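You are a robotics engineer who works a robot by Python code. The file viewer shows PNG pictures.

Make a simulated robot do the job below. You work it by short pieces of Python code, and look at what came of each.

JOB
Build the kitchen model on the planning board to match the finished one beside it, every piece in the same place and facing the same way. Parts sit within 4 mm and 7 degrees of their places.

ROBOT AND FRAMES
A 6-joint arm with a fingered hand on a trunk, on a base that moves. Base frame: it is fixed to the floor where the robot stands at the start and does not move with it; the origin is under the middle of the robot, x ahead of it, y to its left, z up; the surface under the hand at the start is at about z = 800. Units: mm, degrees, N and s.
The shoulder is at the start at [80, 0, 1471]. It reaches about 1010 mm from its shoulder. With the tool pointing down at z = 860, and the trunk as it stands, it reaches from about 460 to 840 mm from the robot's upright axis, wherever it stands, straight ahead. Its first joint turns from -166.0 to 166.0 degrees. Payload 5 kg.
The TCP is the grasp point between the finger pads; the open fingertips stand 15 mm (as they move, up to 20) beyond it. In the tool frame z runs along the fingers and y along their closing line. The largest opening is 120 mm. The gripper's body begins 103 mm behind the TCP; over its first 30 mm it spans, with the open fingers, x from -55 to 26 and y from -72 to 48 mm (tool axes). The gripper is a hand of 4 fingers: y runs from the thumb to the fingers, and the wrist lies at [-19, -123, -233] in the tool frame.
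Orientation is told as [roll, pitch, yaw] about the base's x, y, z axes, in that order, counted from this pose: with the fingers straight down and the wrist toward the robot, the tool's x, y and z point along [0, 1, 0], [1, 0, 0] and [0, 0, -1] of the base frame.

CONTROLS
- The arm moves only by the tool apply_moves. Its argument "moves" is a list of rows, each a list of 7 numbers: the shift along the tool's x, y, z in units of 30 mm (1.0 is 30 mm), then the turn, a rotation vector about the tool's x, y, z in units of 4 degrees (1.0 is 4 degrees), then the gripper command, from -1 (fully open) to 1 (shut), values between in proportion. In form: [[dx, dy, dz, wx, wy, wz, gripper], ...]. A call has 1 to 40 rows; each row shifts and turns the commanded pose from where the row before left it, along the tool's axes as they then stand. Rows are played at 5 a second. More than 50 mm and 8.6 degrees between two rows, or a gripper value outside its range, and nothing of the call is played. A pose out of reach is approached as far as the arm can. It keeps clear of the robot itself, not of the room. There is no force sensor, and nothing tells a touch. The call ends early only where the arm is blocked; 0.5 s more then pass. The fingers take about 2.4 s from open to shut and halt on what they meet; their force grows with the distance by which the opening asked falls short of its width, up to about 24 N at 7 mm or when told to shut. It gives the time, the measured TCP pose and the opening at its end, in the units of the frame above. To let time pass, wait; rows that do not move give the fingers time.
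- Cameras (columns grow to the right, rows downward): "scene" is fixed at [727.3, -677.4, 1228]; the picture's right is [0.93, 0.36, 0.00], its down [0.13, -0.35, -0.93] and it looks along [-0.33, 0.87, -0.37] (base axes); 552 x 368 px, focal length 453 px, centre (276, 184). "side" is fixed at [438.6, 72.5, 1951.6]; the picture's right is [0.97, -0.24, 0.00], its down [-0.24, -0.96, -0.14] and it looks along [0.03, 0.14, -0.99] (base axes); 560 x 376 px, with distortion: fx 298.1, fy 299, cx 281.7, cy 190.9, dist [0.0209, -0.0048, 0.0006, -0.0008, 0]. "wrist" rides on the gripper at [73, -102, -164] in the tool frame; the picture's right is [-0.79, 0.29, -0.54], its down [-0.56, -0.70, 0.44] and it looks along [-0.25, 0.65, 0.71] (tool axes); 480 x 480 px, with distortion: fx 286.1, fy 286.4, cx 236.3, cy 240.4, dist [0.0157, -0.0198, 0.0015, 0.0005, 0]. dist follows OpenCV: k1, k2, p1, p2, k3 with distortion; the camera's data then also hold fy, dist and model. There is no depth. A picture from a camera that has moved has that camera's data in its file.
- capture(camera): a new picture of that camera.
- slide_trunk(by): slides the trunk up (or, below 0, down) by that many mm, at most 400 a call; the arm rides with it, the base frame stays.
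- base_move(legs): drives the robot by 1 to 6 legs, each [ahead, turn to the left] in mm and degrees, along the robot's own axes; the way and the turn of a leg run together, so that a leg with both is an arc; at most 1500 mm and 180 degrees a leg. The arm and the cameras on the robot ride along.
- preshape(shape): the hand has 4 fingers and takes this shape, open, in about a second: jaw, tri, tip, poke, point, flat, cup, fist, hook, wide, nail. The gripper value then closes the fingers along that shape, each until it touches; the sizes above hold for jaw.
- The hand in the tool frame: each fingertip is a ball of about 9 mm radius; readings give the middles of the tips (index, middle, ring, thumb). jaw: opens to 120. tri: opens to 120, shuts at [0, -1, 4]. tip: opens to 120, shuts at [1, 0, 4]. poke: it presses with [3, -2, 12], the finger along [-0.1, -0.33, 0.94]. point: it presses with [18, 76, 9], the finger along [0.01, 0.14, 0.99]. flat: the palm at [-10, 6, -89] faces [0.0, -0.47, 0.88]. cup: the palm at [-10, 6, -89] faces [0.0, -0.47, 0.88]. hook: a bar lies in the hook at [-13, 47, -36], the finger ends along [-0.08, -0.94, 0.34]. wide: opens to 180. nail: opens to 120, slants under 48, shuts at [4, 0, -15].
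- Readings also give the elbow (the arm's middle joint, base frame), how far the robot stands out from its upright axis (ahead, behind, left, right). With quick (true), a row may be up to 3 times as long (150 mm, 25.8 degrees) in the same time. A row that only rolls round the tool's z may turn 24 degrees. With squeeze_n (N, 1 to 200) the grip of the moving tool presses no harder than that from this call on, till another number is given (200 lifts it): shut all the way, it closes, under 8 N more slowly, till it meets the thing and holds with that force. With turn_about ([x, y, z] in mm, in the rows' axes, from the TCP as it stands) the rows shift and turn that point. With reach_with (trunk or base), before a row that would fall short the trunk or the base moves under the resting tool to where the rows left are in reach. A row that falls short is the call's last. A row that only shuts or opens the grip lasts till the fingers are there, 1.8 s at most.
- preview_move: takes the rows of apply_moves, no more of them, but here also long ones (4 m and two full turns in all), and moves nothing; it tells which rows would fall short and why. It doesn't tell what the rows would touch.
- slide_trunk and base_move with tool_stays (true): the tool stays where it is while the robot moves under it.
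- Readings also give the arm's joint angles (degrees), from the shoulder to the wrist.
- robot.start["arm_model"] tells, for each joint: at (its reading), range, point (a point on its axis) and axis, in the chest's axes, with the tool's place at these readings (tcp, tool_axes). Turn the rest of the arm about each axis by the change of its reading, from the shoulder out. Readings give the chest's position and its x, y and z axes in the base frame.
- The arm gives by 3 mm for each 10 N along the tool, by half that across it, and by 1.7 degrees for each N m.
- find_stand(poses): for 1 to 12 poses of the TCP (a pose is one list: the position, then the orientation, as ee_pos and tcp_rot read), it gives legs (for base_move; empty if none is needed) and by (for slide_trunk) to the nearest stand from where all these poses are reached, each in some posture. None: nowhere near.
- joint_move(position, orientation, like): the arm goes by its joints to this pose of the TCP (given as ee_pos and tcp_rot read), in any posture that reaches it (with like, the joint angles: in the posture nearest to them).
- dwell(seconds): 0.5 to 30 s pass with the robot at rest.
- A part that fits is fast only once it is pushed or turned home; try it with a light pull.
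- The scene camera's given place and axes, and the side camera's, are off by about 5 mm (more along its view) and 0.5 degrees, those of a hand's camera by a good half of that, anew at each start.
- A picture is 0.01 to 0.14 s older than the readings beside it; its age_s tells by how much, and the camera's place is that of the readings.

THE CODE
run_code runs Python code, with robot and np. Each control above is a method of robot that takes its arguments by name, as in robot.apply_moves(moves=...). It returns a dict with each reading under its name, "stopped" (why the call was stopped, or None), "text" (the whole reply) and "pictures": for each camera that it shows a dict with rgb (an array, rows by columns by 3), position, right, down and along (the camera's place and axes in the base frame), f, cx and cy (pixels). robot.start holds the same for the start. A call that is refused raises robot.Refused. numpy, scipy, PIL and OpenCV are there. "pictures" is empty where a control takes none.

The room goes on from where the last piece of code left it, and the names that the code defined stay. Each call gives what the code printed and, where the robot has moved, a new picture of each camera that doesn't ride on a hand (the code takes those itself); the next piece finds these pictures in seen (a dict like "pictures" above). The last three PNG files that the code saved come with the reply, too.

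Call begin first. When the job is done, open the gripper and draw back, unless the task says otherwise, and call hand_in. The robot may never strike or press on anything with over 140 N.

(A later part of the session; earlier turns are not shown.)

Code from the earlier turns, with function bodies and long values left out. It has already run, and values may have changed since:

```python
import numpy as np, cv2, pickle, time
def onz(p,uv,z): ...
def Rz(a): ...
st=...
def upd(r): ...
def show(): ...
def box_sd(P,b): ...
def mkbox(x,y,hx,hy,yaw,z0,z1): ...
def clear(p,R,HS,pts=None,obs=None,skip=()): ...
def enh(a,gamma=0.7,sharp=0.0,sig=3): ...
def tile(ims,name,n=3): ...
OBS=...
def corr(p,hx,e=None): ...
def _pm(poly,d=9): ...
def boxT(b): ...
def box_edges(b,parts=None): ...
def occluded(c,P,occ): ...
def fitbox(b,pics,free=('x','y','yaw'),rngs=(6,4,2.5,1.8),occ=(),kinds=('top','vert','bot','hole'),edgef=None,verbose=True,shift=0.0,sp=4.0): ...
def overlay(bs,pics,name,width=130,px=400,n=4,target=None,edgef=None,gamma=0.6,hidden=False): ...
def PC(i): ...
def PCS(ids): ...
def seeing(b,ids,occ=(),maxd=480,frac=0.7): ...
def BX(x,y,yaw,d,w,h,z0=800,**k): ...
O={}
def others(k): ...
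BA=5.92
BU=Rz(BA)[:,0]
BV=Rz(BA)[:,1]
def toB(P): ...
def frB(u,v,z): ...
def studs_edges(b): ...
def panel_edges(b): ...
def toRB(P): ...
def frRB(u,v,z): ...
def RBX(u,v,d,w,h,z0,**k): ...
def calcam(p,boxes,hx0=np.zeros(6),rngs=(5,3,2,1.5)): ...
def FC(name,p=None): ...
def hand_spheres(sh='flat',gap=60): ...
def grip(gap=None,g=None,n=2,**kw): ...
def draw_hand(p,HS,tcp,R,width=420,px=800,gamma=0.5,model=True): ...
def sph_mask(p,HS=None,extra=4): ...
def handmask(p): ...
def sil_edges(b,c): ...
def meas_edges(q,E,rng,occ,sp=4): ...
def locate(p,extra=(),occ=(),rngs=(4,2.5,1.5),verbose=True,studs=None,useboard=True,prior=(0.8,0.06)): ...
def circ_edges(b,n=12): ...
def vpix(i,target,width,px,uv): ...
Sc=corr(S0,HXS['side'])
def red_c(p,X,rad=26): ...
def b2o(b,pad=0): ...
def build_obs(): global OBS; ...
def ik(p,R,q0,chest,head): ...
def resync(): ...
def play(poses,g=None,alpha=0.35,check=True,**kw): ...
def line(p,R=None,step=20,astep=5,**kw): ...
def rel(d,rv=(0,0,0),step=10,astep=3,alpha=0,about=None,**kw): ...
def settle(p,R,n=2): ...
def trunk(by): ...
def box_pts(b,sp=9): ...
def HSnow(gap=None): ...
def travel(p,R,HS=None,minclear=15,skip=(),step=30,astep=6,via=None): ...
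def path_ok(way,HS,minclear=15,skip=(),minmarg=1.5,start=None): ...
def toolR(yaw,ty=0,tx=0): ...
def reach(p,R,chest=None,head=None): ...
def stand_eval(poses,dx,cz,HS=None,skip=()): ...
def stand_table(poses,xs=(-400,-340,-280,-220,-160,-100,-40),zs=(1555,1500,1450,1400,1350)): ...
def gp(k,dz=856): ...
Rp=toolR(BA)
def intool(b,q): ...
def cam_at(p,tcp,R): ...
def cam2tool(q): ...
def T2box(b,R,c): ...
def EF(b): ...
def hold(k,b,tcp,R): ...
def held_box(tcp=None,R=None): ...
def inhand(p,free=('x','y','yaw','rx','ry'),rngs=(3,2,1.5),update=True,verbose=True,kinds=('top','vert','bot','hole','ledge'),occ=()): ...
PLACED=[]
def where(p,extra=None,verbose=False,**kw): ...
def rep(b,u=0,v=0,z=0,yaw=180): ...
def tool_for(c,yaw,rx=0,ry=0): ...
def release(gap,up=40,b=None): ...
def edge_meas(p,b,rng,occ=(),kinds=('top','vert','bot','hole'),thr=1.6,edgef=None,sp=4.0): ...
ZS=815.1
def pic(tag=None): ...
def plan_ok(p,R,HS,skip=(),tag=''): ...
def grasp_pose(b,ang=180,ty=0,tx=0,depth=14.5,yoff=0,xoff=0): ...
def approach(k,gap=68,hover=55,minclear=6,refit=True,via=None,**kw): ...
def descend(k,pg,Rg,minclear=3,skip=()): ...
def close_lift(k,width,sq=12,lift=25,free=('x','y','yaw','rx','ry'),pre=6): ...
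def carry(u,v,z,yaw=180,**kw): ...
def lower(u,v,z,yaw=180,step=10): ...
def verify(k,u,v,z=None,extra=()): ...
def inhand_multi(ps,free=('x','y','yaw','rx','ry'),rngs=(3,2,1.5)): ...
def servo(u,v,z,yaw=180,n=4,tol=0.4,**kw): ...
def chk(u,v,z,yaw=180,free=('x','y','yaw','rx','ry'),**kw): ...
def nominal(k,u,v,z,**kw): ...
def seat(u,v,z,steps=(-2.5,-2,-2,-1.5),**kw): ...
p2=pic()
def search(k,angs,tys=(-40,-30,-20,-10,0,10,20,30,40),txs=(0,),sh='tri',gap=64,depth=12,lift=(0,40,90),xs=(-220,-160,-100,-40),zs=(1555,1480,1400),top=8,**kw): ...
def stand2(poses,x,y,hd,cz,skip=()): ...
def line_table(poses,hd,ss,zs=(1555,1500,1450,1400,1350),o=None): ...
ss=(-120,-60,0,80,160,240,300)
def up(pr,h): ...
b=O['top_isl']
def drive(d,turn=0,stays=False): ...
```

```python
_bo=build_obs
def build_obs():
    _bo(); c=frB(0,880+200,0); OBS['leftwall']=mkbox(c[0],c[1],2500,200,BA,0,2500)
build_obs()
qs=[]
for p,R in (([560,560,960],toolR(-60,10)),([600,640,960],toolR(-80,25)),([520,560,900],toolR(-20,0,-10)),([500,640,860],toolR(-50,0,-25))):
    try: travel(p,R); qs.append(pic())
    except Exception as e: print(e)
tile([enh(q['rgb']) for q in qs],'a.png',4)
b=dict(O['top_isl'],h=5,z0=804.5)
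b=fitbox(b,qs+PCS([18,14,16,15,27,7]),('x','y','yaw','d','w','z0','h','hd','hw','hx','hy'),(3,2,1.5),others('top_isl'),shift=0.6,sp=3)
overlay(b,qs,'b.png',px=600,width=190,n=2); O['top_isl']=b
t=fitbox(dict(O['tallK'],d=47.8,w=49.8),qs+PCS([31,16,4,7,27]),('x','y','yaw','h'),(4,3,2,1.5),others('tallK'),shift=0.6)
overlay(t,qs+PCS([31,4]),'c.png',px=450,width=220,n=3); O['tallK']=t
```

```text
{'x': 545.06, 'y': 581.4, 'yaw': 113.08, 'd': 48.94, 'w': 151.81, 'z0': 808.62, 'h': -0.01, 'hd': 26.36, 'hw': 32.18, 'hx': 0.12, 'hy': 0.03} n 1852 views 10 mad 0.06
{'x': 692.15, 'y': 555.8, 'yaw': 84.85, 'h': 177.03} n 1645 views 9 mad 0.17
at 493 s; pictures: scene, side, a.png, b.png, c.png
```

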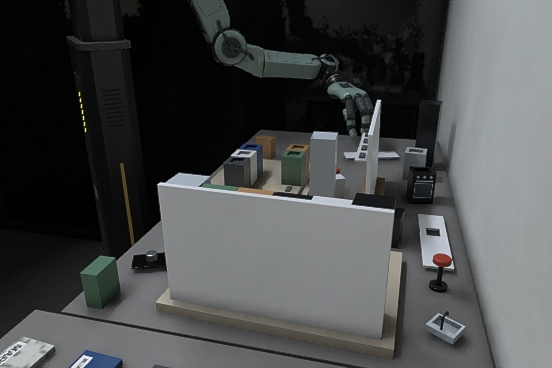

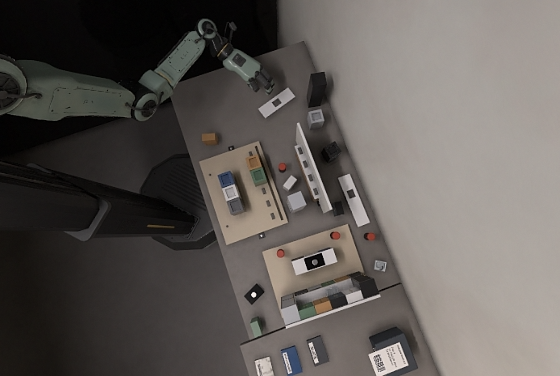

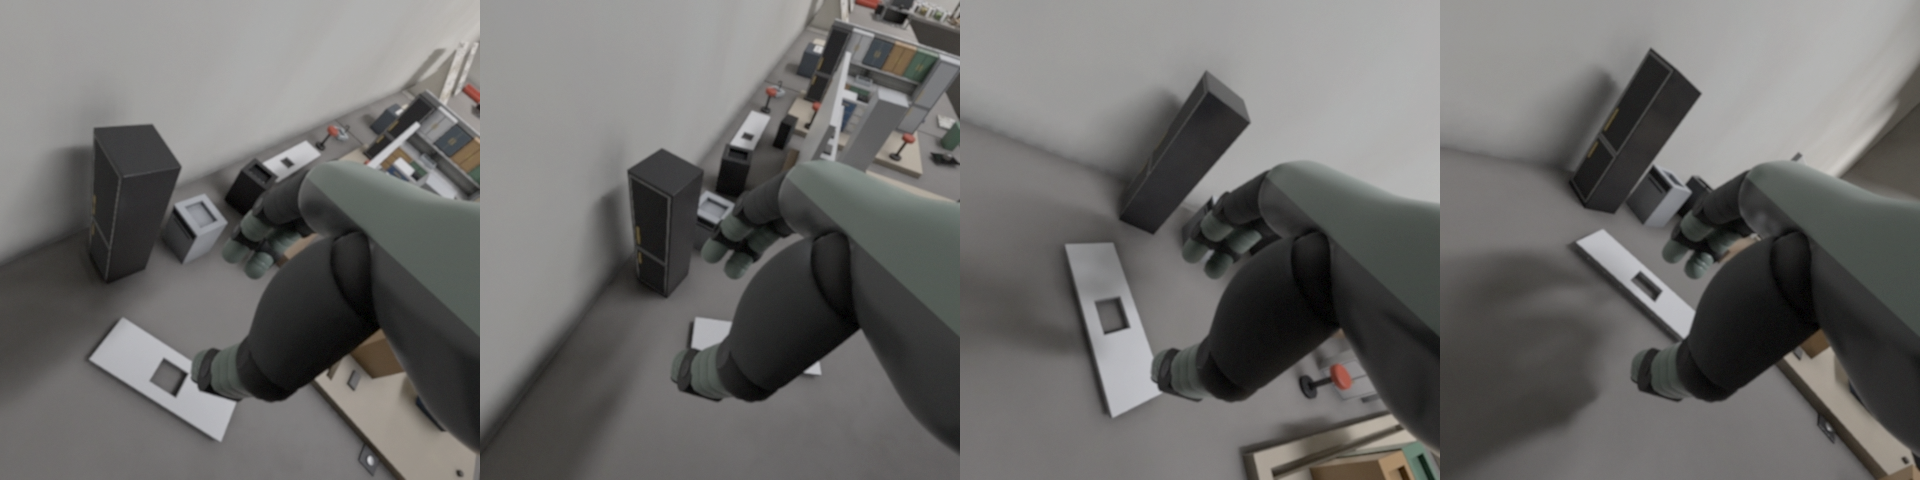

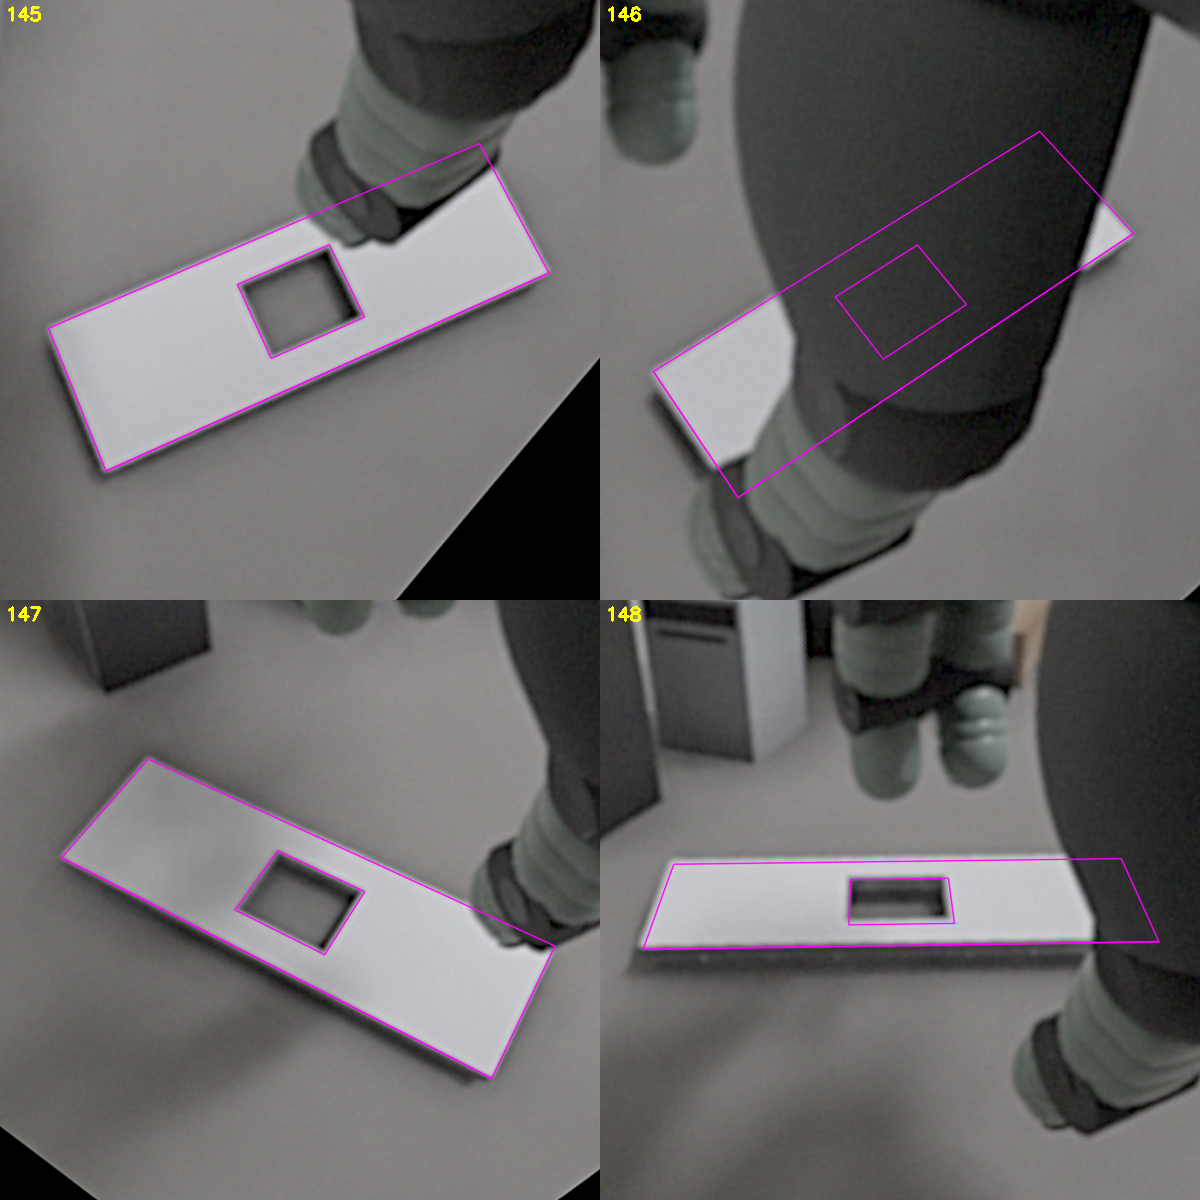

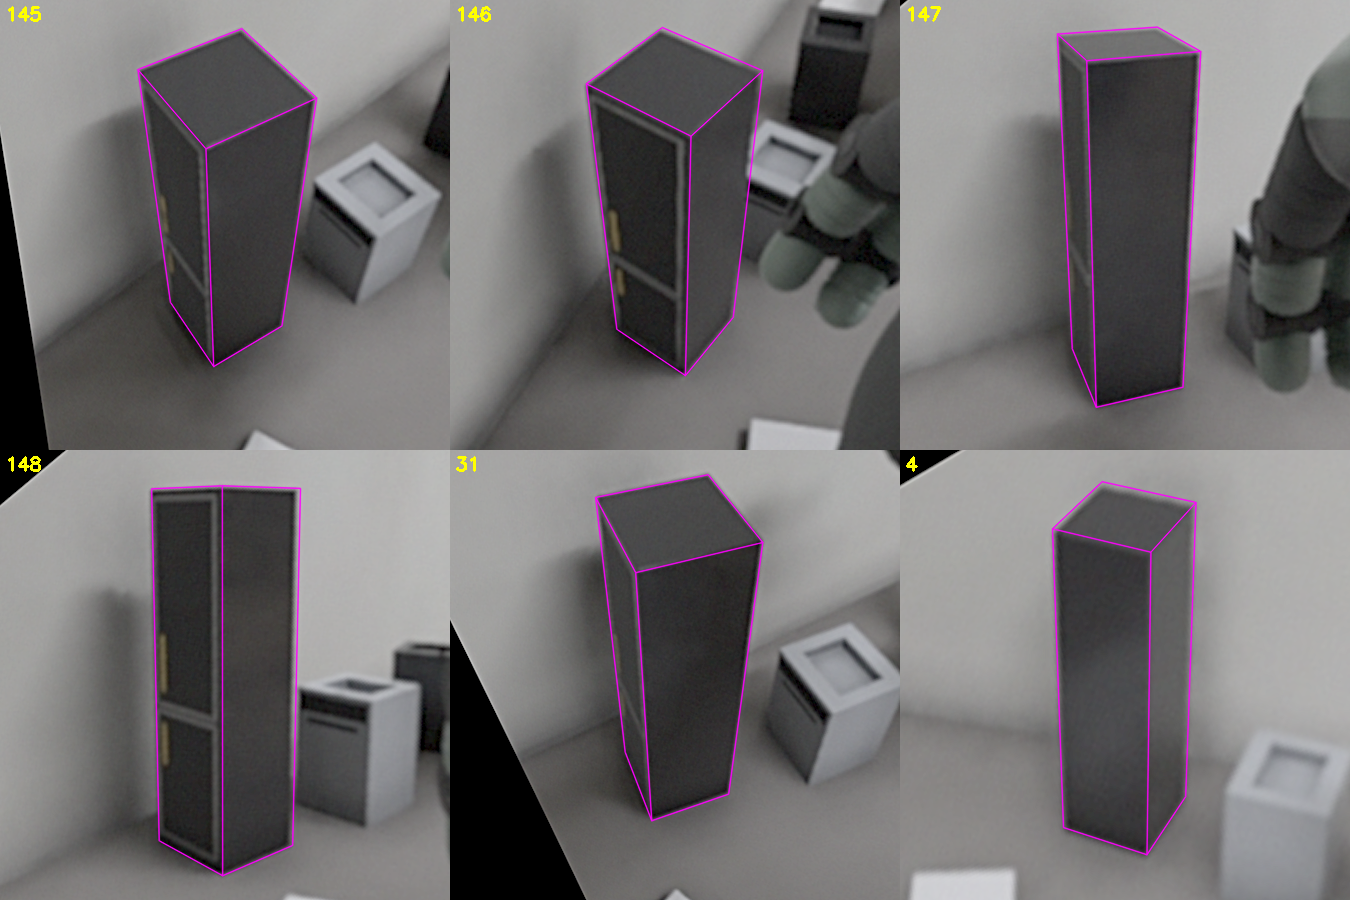

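```python
O['top_isl'].update(h=5,z0=803.8,d=49.2,w=152); build_obs()
def self_clear(k,p,R,gap):
    H=hand_spheres(st.r['shape'],gap); P=H[:,:3]@R.T+p; d=box_sd(P,b2o(O[k]))-H[:,3]; far=H[:,2]<-22
    print(' hand vs own object: all %.1f, upper parts %.1f'%(d.min(),d[far].min()))
pg,Rg=grasp_pose(O['tallK'],180,25,0,16); self_clear('tallK',pg,Rg,66)
pg,Rg=approach('tallK',gap=68,ang=180,ty=25,depth=16); descend('tallK',pg,Rg); close_lift('tallK',48,sq=14); show()
```

```text
hand vs own object: all 8.6, upper parts 10.1
grasp clear 17.7 room marg 25.6
{'x': 693.27, 'y': 555.44, 'yaw': 85.64} n 160 views 1 mad 0.25
 seen-known [ 1.12 -0.36  0.79]
 gap 42.2 [[11.0, 31.1, 4.6], [-10.9, 31.5, 4.5], [-32.7, -5.9, -78.0], [0.4, -31.0, 3.3]]
inhand d [ 0.24  0.43  0.   -0.03  0.    0.  ]
inhand d [-1.26 -2.05  0.   -0.06  0.33  1.12]
 gap 41.9 ct [-66.88   1.64 146.75]
t 506.7 p [691.5, 557.5, 986.1] rot [25.0, 0.0, -94.6] gap 41.9 q [27.3, 39.9, 0.0, 56.1, -43.5, -92.3, 121.6] base [-55.9, 395.8, 48.8] chestz 1479.2
at 507 s; pictures: scene, side, pre.png, lift.png
```

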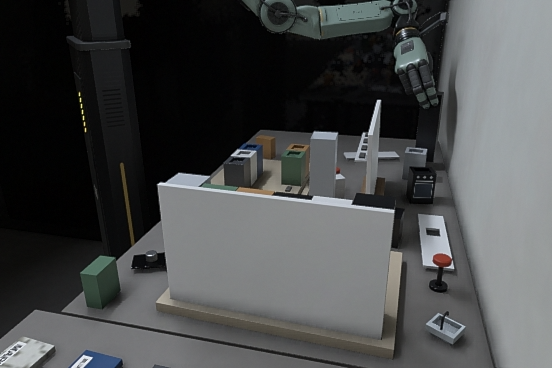

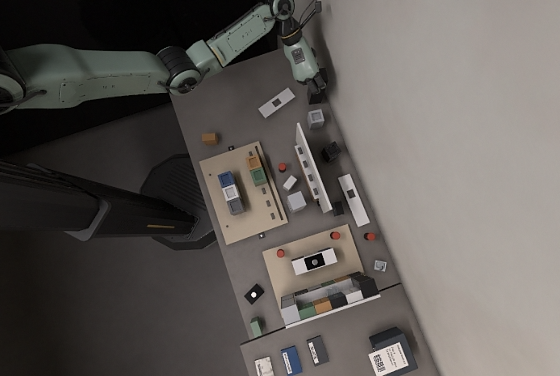

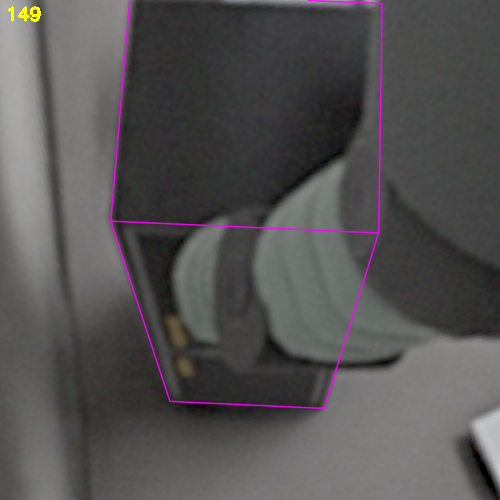

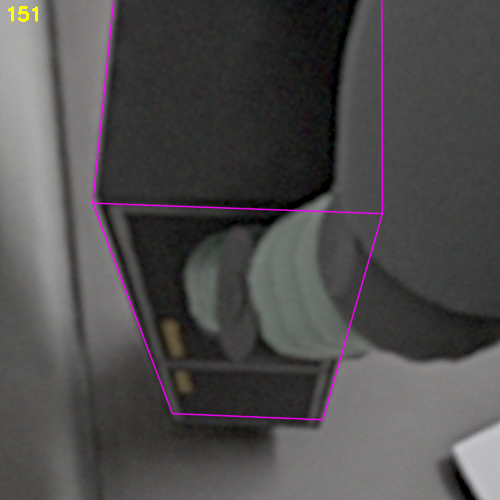

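```python
ZT=799.7
for xy in ((400,730),(440,735),(470,745)):
    for yw in (150,165,180,200,220):
        p,R=tool_for([xy[0],xy[1],ZT+3],yw); r=reach(p,R); r2=reach(p+[0,0,50],R)
        print(xy,yw,None if r is None else round(r[2]),None if r2 is None else round(r2[2]),end=' | ')
    print()
rel([-40,20,10],step=15,alpha=0.3)
```

```text
(400, 730) 150 10 13 | (400, 730) 165 9 11 | (400, 730) 180 9 12 | (400, 730) 200 13 16 | (400, 730) 220 20 23 | 
(440, 735) 150 15 18 | (440, 735) 165 14 16 | (440, 735) 180 14 17 | (440, 735) 200 19 21 | (440, 735) 220 26 24 | 
(470, 745) 150 19 21 | (470, 745) 165 18 20 | (470, 745) 180 19 21 | (470, 745) 200 23 25 | (470, 745) 220 30 26 |
at 508 s; pictures: scene, side
```

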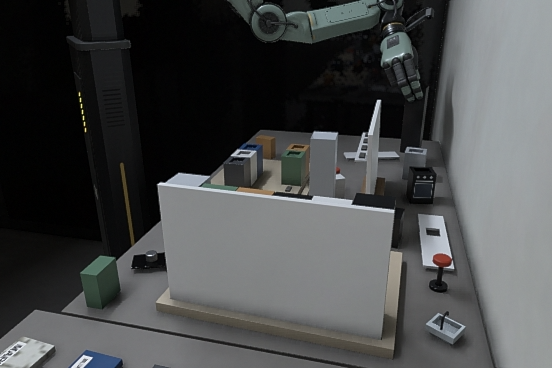

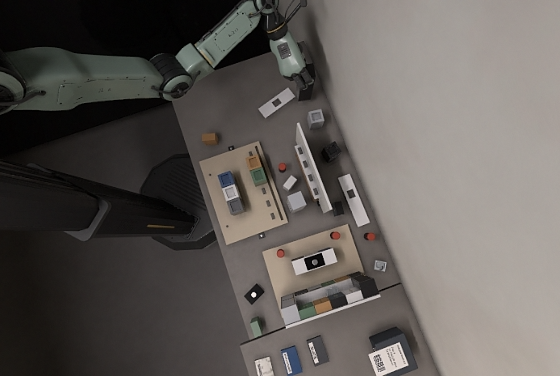

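```python
p,R=tool_for([400,725,ZT+25],186); travel(p,R,step=20,astep=4)
q=pic(); sc=FC('scene'); sd=FC('side')
b0=held_box(q['tcp'],q['R']); print({k:round(v,2) for k,v in b0.items()})
b1=fitbox(b0,[q],('x','y','yaw','rx','ry'),(5,3,2,1.5),sp=3)
b2=fitbox(b0,[q,sc,sd],('x','y','yaw','rx','ry'),(4,3,2,1.5),sp=3)
tile(overlay(b2,[q,sc,sd],None,px=600,width=260),'a.png')
```

```text
{'x': np.float64(400.55), 'y': np.float64(725.35), 'yaw': np.float64(186.33), 'd': 47.8, 'w': 49.8, 'h': 177.03, 'z0': np.float64(826.15), 'rx': np.float64(-0.28), 'ry': np.float64(-0.02)}
{'x': 404.08, 'y': 725.88, 'yaw': 185.79, 'rx': -0.28, 'ry': 1.16} n 121 views 1 mad 0.14
{'x': 396.78, 'y': 727.43, 'yaw': 186.44, 'rx': -1.14, 'ry': -1.2} n 533 views 3 mad 0.21
at 514 s; pictures: scene, side, a.png
```

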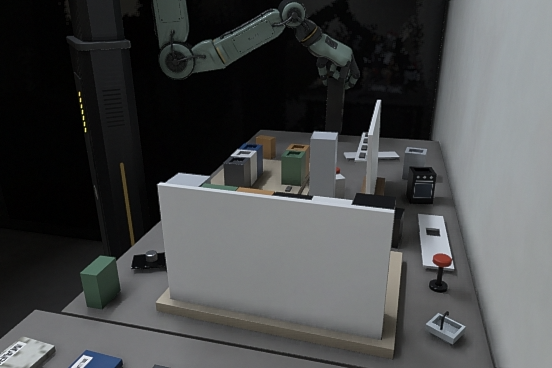

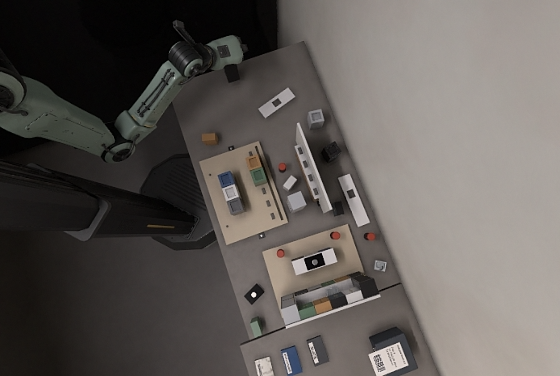

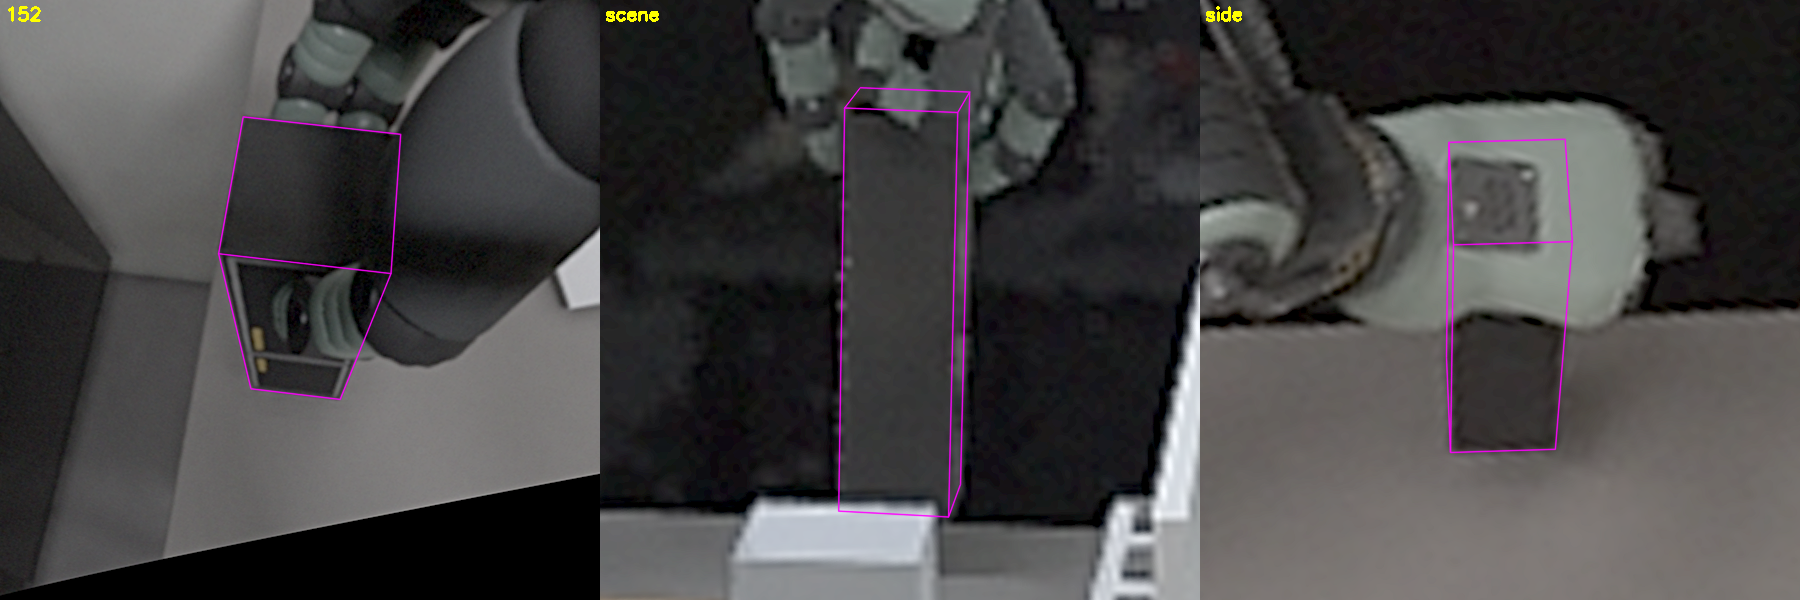

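```python
def set_held(b,q):
    Rb,c=boxT(b); st.held['Rt']=q['R'].T@Rb; st.held['ct']=q['R'].T@(c-q['tcp'])
def putdown(x,y,yaw,gap=68,up=60,z=ZT,press=1.2):
    k=st.held['k']; p,R=tool_for([x,y,z+6],yaw); line(p,R,step=8); settle(p,R,1)
    rel([0,0,-6-press],step=2); print(' down: read z',round(float(held_box(st.p,st.R)['z0']-z),1))
    b=dict(st.held['b'],x=x,y=y,yaw=yaw,z0=z,rx=0,ry=0)
    rel([0,0,press*0.6]); release(gap,up,b)
    q=pic(); bb=fitbox(b,[q],('x','y','yaw'),(4,2.5,1.5),others(k),sp=2.5); O[k]=bb; build_obs(); return bb,q
set_held(b2,q)
bb,q=putdown(400,725,186); overlay(bb,[q,FC('side')],'a.png',px=600,width=260)
```

```text
down: read z 0.2
{'x': 401.32, 'y': 724.31, 'yaw': 186.24} n 165 views 1 mad 0.17
at 521 s; pictures: scene, side, a.png
```

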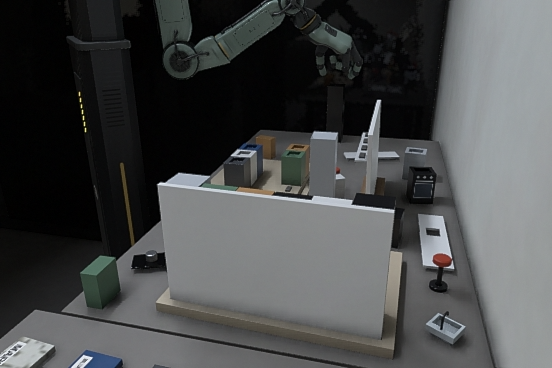

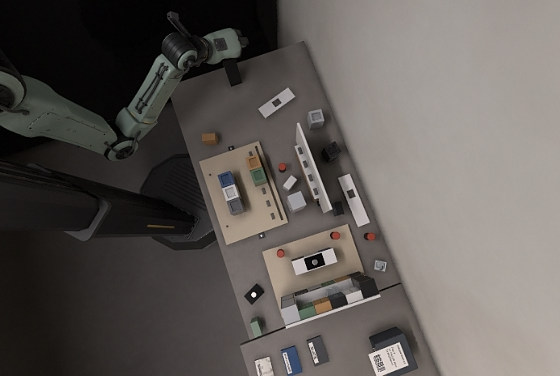

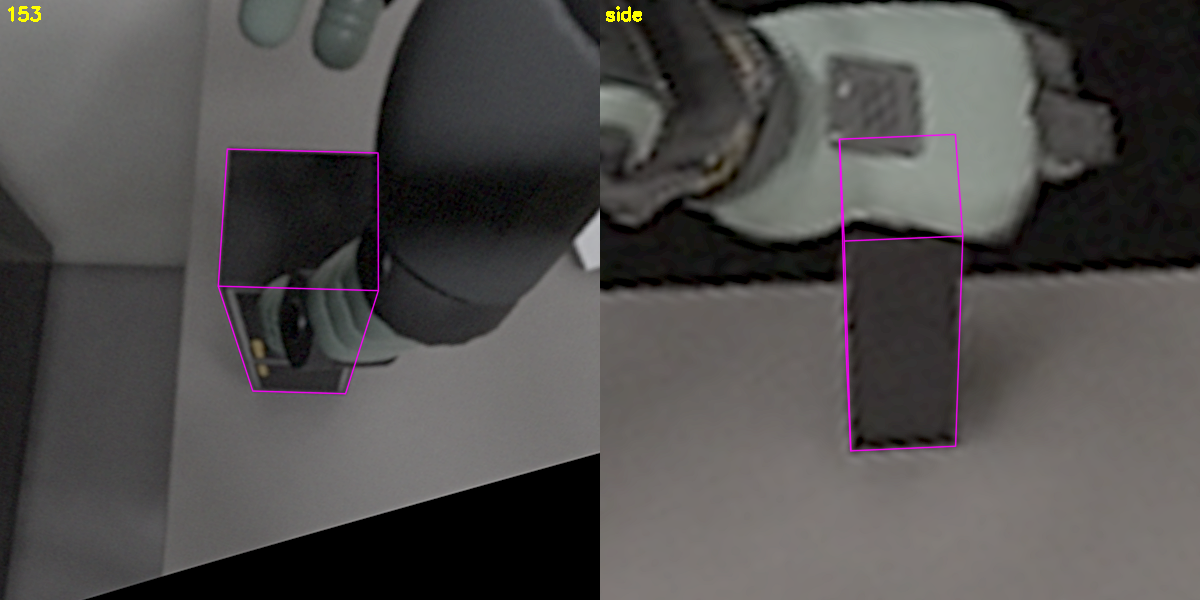

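```python
H=hand_spheres('tri',66)
for ty in (5,10,15,20,25):
    p,R=grasp_pose(O['dish'],180,ty,0,14); plan_ok(p,R,H,('dish','table'),'pick %d'%ty); plan_ok(p+[0,0,60],R,H,('dish','table'),'  up')
    tb=nominal('dish',0,-25.5,ZS); p,R=grasp_pose(tb,180,ty,0,14); plan_ok(p,R,H,('green','board'),'  place')
for ty in (2,4,6,8):
  for dp in (10,13):
    p,R=grasp_pose(O['oven'],0,ty,0,dp); plan_ok(p,R,H,('oven','table','dish'),'oven %d %d'%(ty,dp)); plan_ok(p+[0,0,60],R,H,('oven','table','dish'),'  up')
```

```text
pick 5 clear -11.3 room marg None
  up clear -11.3 room marg 25.9
  place clear 23.2 w_white marg 17.1
pick 10 clear 4.8 room marg 13.4
  up clear 4.8 room marg 26.4
  place clear 21.1 fridge marg 19.2
pick 15 clear 19.1 panel marg 25.2
  up clear 20.4 panel marg 28.0
  place clear 18.5 fridge marg 21.3
pick 20 clear 14.1 panel marg 32.1
  up clear 15.8 panel marg 30.3
  place clear 16.5 fridge marg 23.5
pick 25 clear 10.5 panel marg 36.8
  up clear 11.2 panel marg 33.2
  place clear 15.1 fridge marg 25.7
oven 2 10 clear 1.7 room marg 11.3
  up clear 1.7 room marg 34.1
oven 2 13 clear 1.7 room marg 8.5
  up clear 1.7 room marg 33.4
oven 4 10 clear 7.9 room marg 18.5
  up clear 7.9 room marg 37.3
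oven 4 13 clear 7.9 room marg 16.9
  up clear 7.9 room marg 36.7
oven 6 10 clear 13.6 panel marg 23.5
  up clear 14.3 room marg 39.8
oven 6 13 clear 12.8 panel marg 22.3
  up clear 14.3 room marg 39.6
oven 8 10 clear 7.9 panel marg 27.4
  up clear 20.6 room marg 40.7
oven 8 13 clear 7.1 panel marg 26.4
  up clear 20.6 room marg 41.1
at 521 s; pictures: none, as the robot has not moved
```

```python
pg,Rg=approach('dish',gap=66,ang=180,ty=16,depth=14); descend('dish',pg,Rg); close_lift('dish',48); show()
```

```text
grasp clear 18.0 panel marg 26.8
large err [ 0.1  -0.02 -3.93]
{'x': 672.96, 'y': 466.37, 'yaw': 88.83} n 128 views 1 mad 0.14
 seen-known [ 0.93 -0.03 -0.1 ]
 gap 43.1 [[10.8, 30.0, 4.7], [-11.7, 30.5, 4.3], [-32.5, -5.9, -76.3], [0.2, -32.1, 3.1]]
inhand d [ 0.94  0.83  0.   -0.53  0.    0.  ]
inhand d [-0.69  0.93  0.   -0.16  0.78 -0.65]
 gap 43.1 ct [-13.65  -2.04  56.01]
t 535.6 p [671.1, 465.0, 881.3] rot [16.1, -0.1, -91.3] gap 43.1 q [36.0, 37.0, 0.0, 46.6, -40.3, -81.4, 115.2] base [-55.9, 395.8, 48.8] chestz 1479.3
at 536 s; pictures: scene, side, pre.png, lift.png
```

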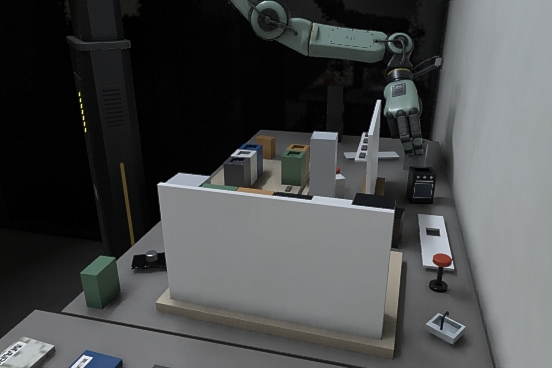

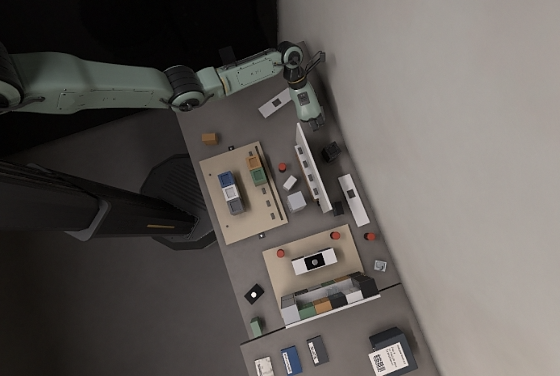

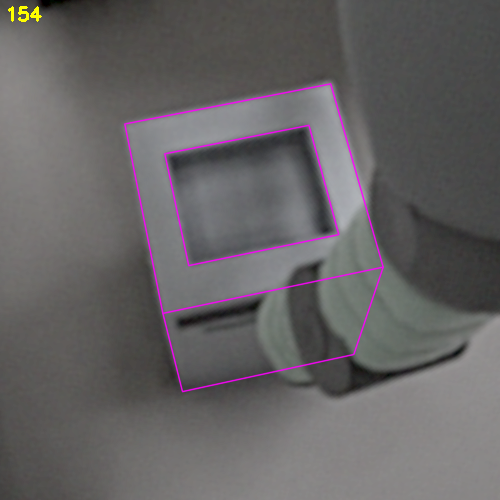

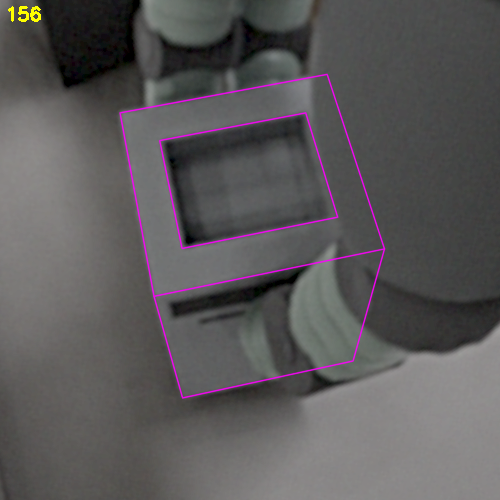

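```python
u,v=0,-25.5
R0_=st.cR.copy(); travel([650,540,960],R0_)
p,R=tool_for(frB(u-5,v-15,ZS+85),BA+180)
travel(p,R,via=[([520,520,975],toolR(-40,16))]); p1=pic()
carry(u-8,v-20,ZS+20,minclear=5); p2=pic(); inhand_multi([p1,p2])
lower(u,v-4,ZS+10)
b,q=servo(u,v,ZS+6)
tile(overlay([held_box(p2['tcp'],p2['R'])],[p2],None,px=700,width=170)+overlay([b,O['green']],[q],None,px=700,width=170),'a.png'); show()
```

```text
Traceback (most recent call last):
  File "code62", line 5, in <module>
    travel(p,R,via=[([520,520,975],toolR(-40,16))]); p1=pic()
    ~~~~~~^^^^^^^^^^^^^^^^^^^^^^^^^^^^^^^^^^^^^^^^^
Exception: no path [((14.9, 'green'), 12)]
at 537 s; pictures: scene, side
```

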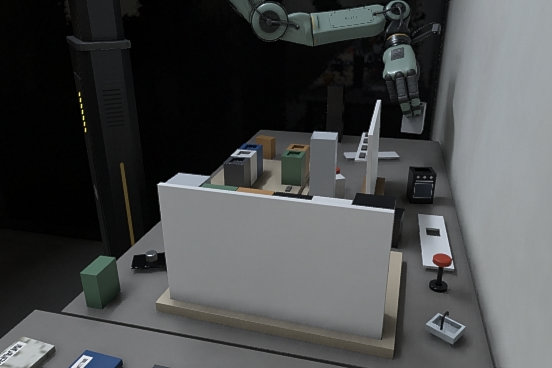

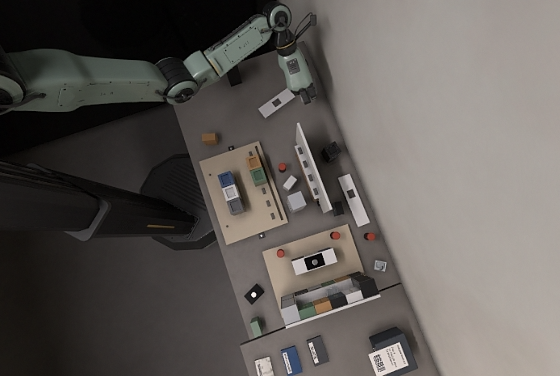

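```python
p,R=tool_for(frB(u-5,v-15,ZS+100),BA+180)
travel(p,R,via=[([520,520,985],toolR(-40,16))]); p1=pic()
carry(u-8,v-20,ZS+20,minclear=5); p2=pic(); inhand_multi([p1,p2])
lower(u,v-4,ZS+10)
b,q=servo(u,v,ZS+6)
tile(overlay([held_box(p2['tcp'],p2['R'])],[p2],None,px=700,width=170)+overlay([b,O['green']],[q],None,px=700,width=170),'a.png'); show()
```

```text
inhand ct [-13.47  -2.98  56.05] spread [0.06 0.58 0.02] [0.37 0.05 0.19] rot [  0.95 -16.6    0.73]
 servo [-1.41 -3.44  4.87 -0.05 -0.05 -0.25]
 servo [-0.11 -0.8  -0.07 -0.06 -0.08 -0.27]
 servo [ 0.4  -0.38 -0.47 -0.07  0.27  0.33]
 servo [ 0.31  0.09  0.33  0.42 -0.18  0.21]
 servo [-0.13 -0.15 -0.12 -0.08 -0.07 -0.3 ]
t 549.0 p [413.1, 240.9, 880.0] rot [16.7, -0.8, 6.4] gap 43.5 q [95.1, 7.4, 0.0, 91.5, 38.9, -85.9, -45.4] base [-55.9, 395.8, 48.8] chestz 1479.4
at 549 s; pictures: scene, side, a.png
```

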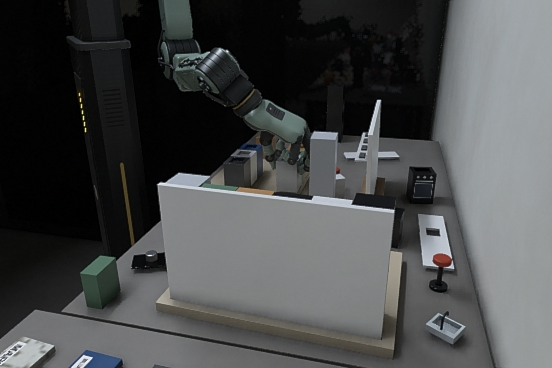

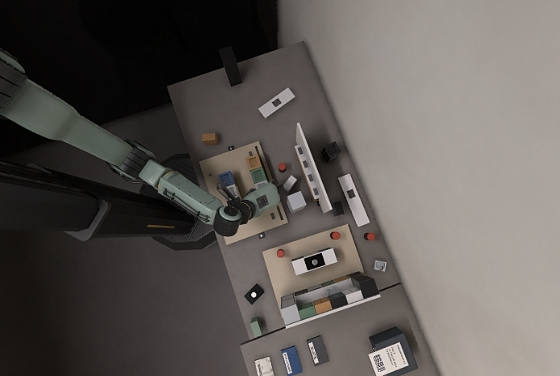

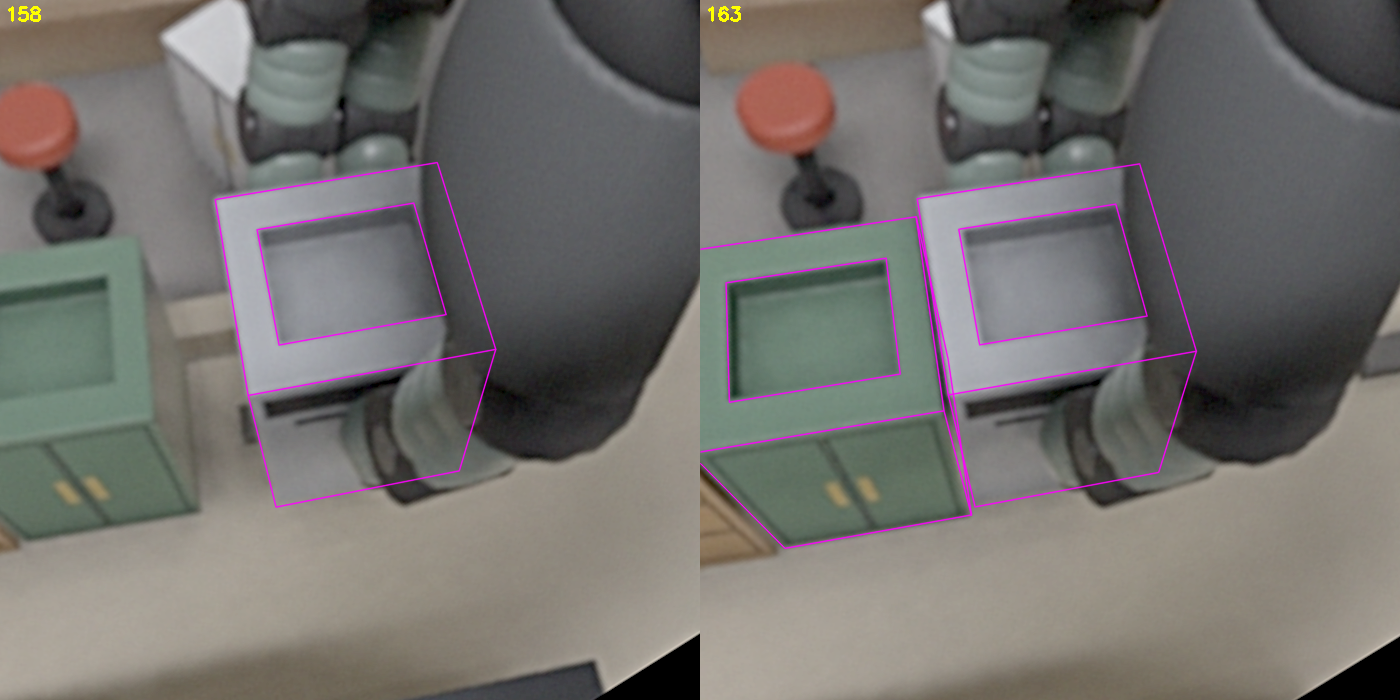

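```python
for p in (p1,p2,PC(-1)): inhand(p,('x','y'),(2,1.5),update=False,kinds=('hole',))
inhand(PC(-1),('x','y'),(2,1.5),kinds=('hole',))
b,q=servo(u,v,ZS+6,tol=0.45)
b,q,e=seat(u,v,ZS,(-2,-2,-2,-1.5))
overlay([b,O['green']],[q],'a.png',px=600,width=170)
if e[2]<0.7:
    rel([0,0,0.7]); release(66,60,nominal('dish',u,v,ZS)); PLACED.append('dish')
    bb,q=verify('dish',u,v); O['dish']=bb; overlay([bb,O['green']],[q],'b.png',px=600,width=220)
```

```text
inhand d [-0.1   0.09  0.    0.    0.    0.  ]
inhand d [-0.02  0.06  0.    0.    0.    0.  ]
inhand d [-0.38 -0.32  0.    0.    0.    0.  ]
inhand d [-0.38 -0.32  0.    0.    0.    0.  ]
 servo [-0.58 -0.49 -0.14 -0.09 -0.06 -0.29]
 servo [ 0.16  0.44 -0.38 -0.11 -0.04 -0.35]
 seat [-0.34  0.14  4.46 -0.1  -0.07 -0.44] cmd z 3.8 read z 5.9
 seat [-0.57  0.52  1.98 -0.07 -0.19 -0.11] cmd z 1.8 read z 2.5
 seat [-0.53  0.35  0.99 -0.08 -0.21 -0.12] cmd z -0.2 read z 1.8
 seat [-0.24 -0.2   0.24 -0.12 -0.21 -0.09] cmd z -1.7 read z 1.0
 placed dish [0.47 0.02 0.   0.26 0.   0.  ]
at 558 s; pictures: scene, side, a.png, b.png
```

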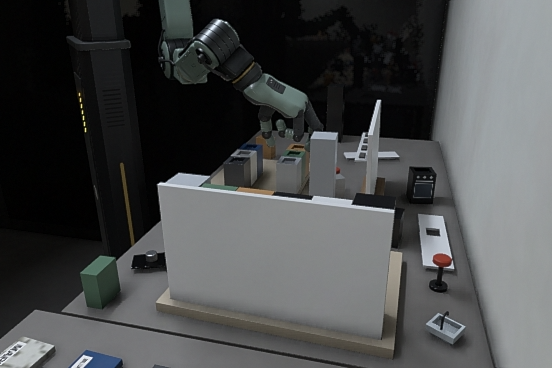

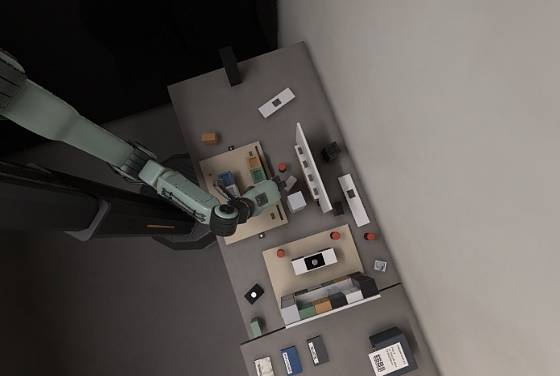

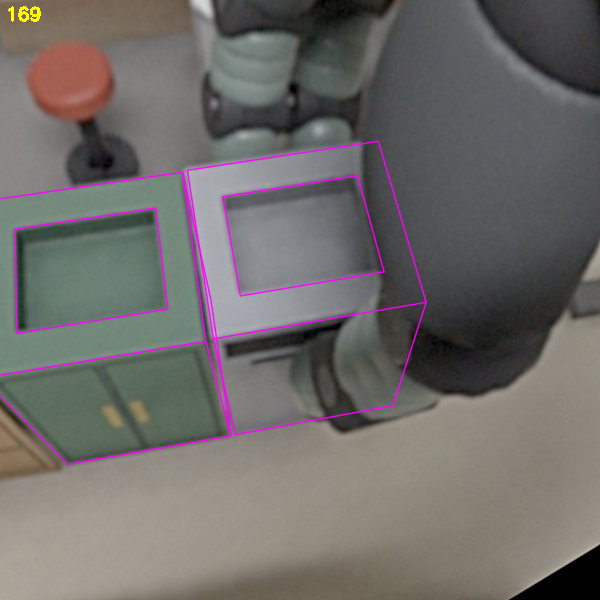

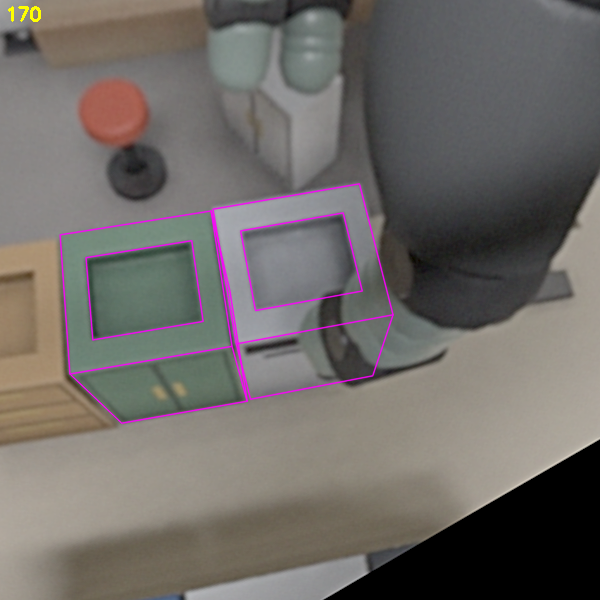

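```python
pg,Rg=grasp_pose(O['oven'],0,6,0,12)
travel([520,520,985],toolR(-40,10))
p1=pg+[0,0,45]+BV*200-BU*20; travel(p1,Rg)
pg,Rg=approach('oven',gap=66,hover=45,ang=0,ty=6,depth=12,via=[(pg+[0,0,45]+BV*130,Rg)]); show()
HS=HSnow(); tile([draw_hand(FC('scene'),HS,st.p,st.R,px=700),draw_hand(FC('side'),HS,st.p,st.R,px=700)],'a.png')
```

```text
grasp clear 13.1 panel marg 22.0
{'x': 698.81, 'y': 325.65, 'yaw': -74.1} n 170 views 1 mad 0.17
 seen-known [ 1.18 -1.19 -0.25]
t 566.6 p [696.6, 326.1, 902.0] rot [6.2, 0.1, -73.7] gap 66.1 q [51.1, 38.8, 0.0, 48.7, -34.7, -72.2, 80.1] base [-55.9, 395.8, 48.8] chestz 1478.4
at 567 s; pictures: scene, side, pre.png, a.png
```

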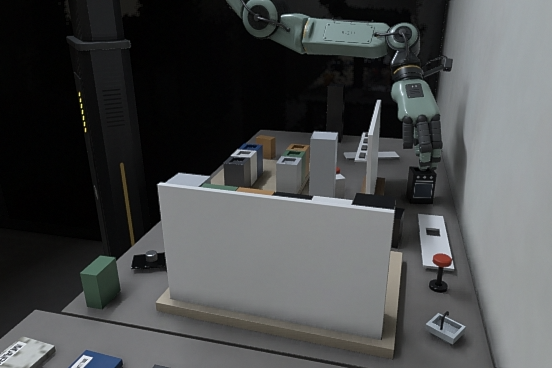

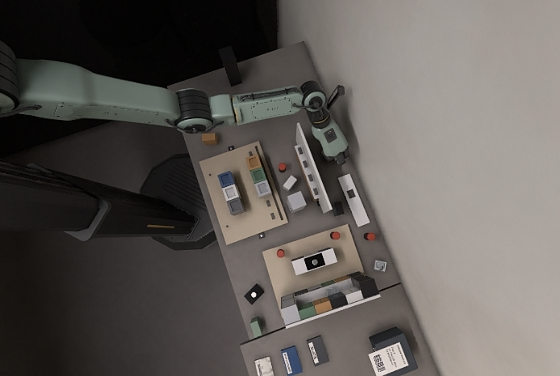

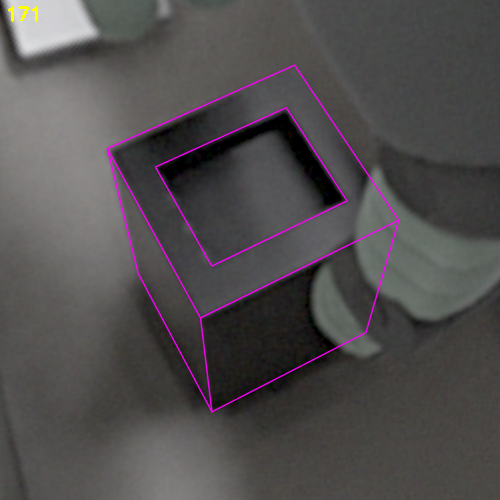

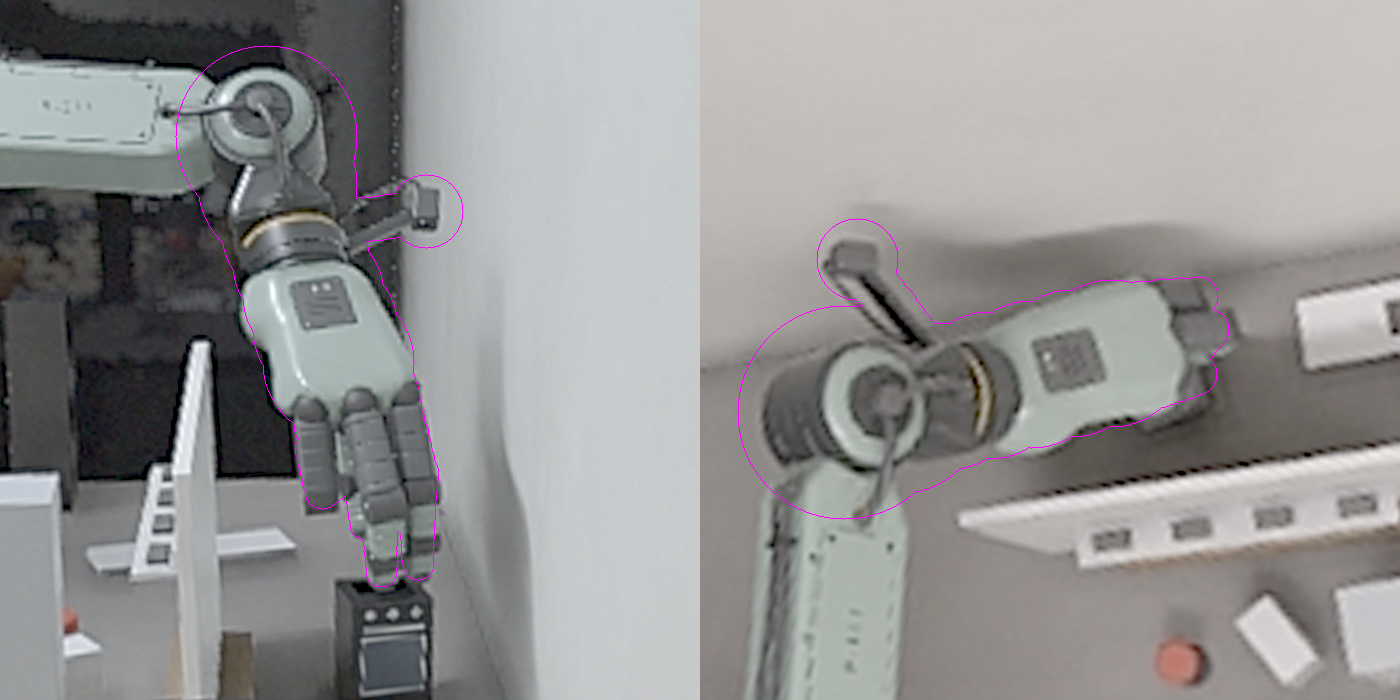

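```python
descend('oven',pg,Rg); close_lift('oven',48,lift=40)
travel(st.cp+BV*140+[0,0,20],st.cR,step=20,minclear=10); travel(st.cp+BV*60-BU*30+[0,0,30],st.cR,step=20,minclear=10)
for yw in (100,115,130,145):
    p,R=tool_for([420,560,ZT+3],yw); plan_ok(p,R,HSnow(),('table',),'drop %d'%yw)
    p,R=grasp_pose(dict(st.held['b'],x=420,y=560,yaw=yw,z0=ZT),180,-10); plan_ok(p,R,hand_spheres('tri',66),('table',),'  regrip')
for ty in (-25,-20,-15,-10,0):
    tb=nominal('oven',0,-76.6,ZS); p,R=grasp_pose(tb,180,ty,0,14); plan_ok(p,R,hand_spheres('tri',66),('dish','board'),'  place %d'%ty)
```

```text
gap 44.1 [[11.2, 29.2, 4.8], [-10.7, 31.6, 4.5], [-32.6, -7.7, -77.2], [-0.2, -30.8, 3.3]]
inhand d [ 0.14 -0.14  0.    0.01  0.    0.  ]
inhand d [-0.38  0.83  0.   -0.06 -0.18  0.88]
 gap 44.1 ct [-5.64 -1.8  58.79]
drop 100 clear 21.5 top_isl marg 9.2
  regrip clear 39.9 tallK marg 1.7
drop 115 clear 20.9 top_isl marg 3.5
  regrip clear 31.9 tallK marg 8.4
drop 130 clear 16.0 top_isl marg -1.3
  regrip clear 12.7 tallK marg 16.2
drop 145 clear 13.2 top_isl marg -5.0
  regrip clear 12.4 tallK marg 15.9
  place -25 clear 14.9 fridge marg 10.2
  place -20 clear 12.6 fridge marg 12.1
  place -15 clear 9.1 fridge marg 14.1
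  place -10 clear 4.6 fridge marg 16.1
  place 0 clear -2.4 fridge marg 20.5
at 579 s; pictures: scene, side, lift.png
```

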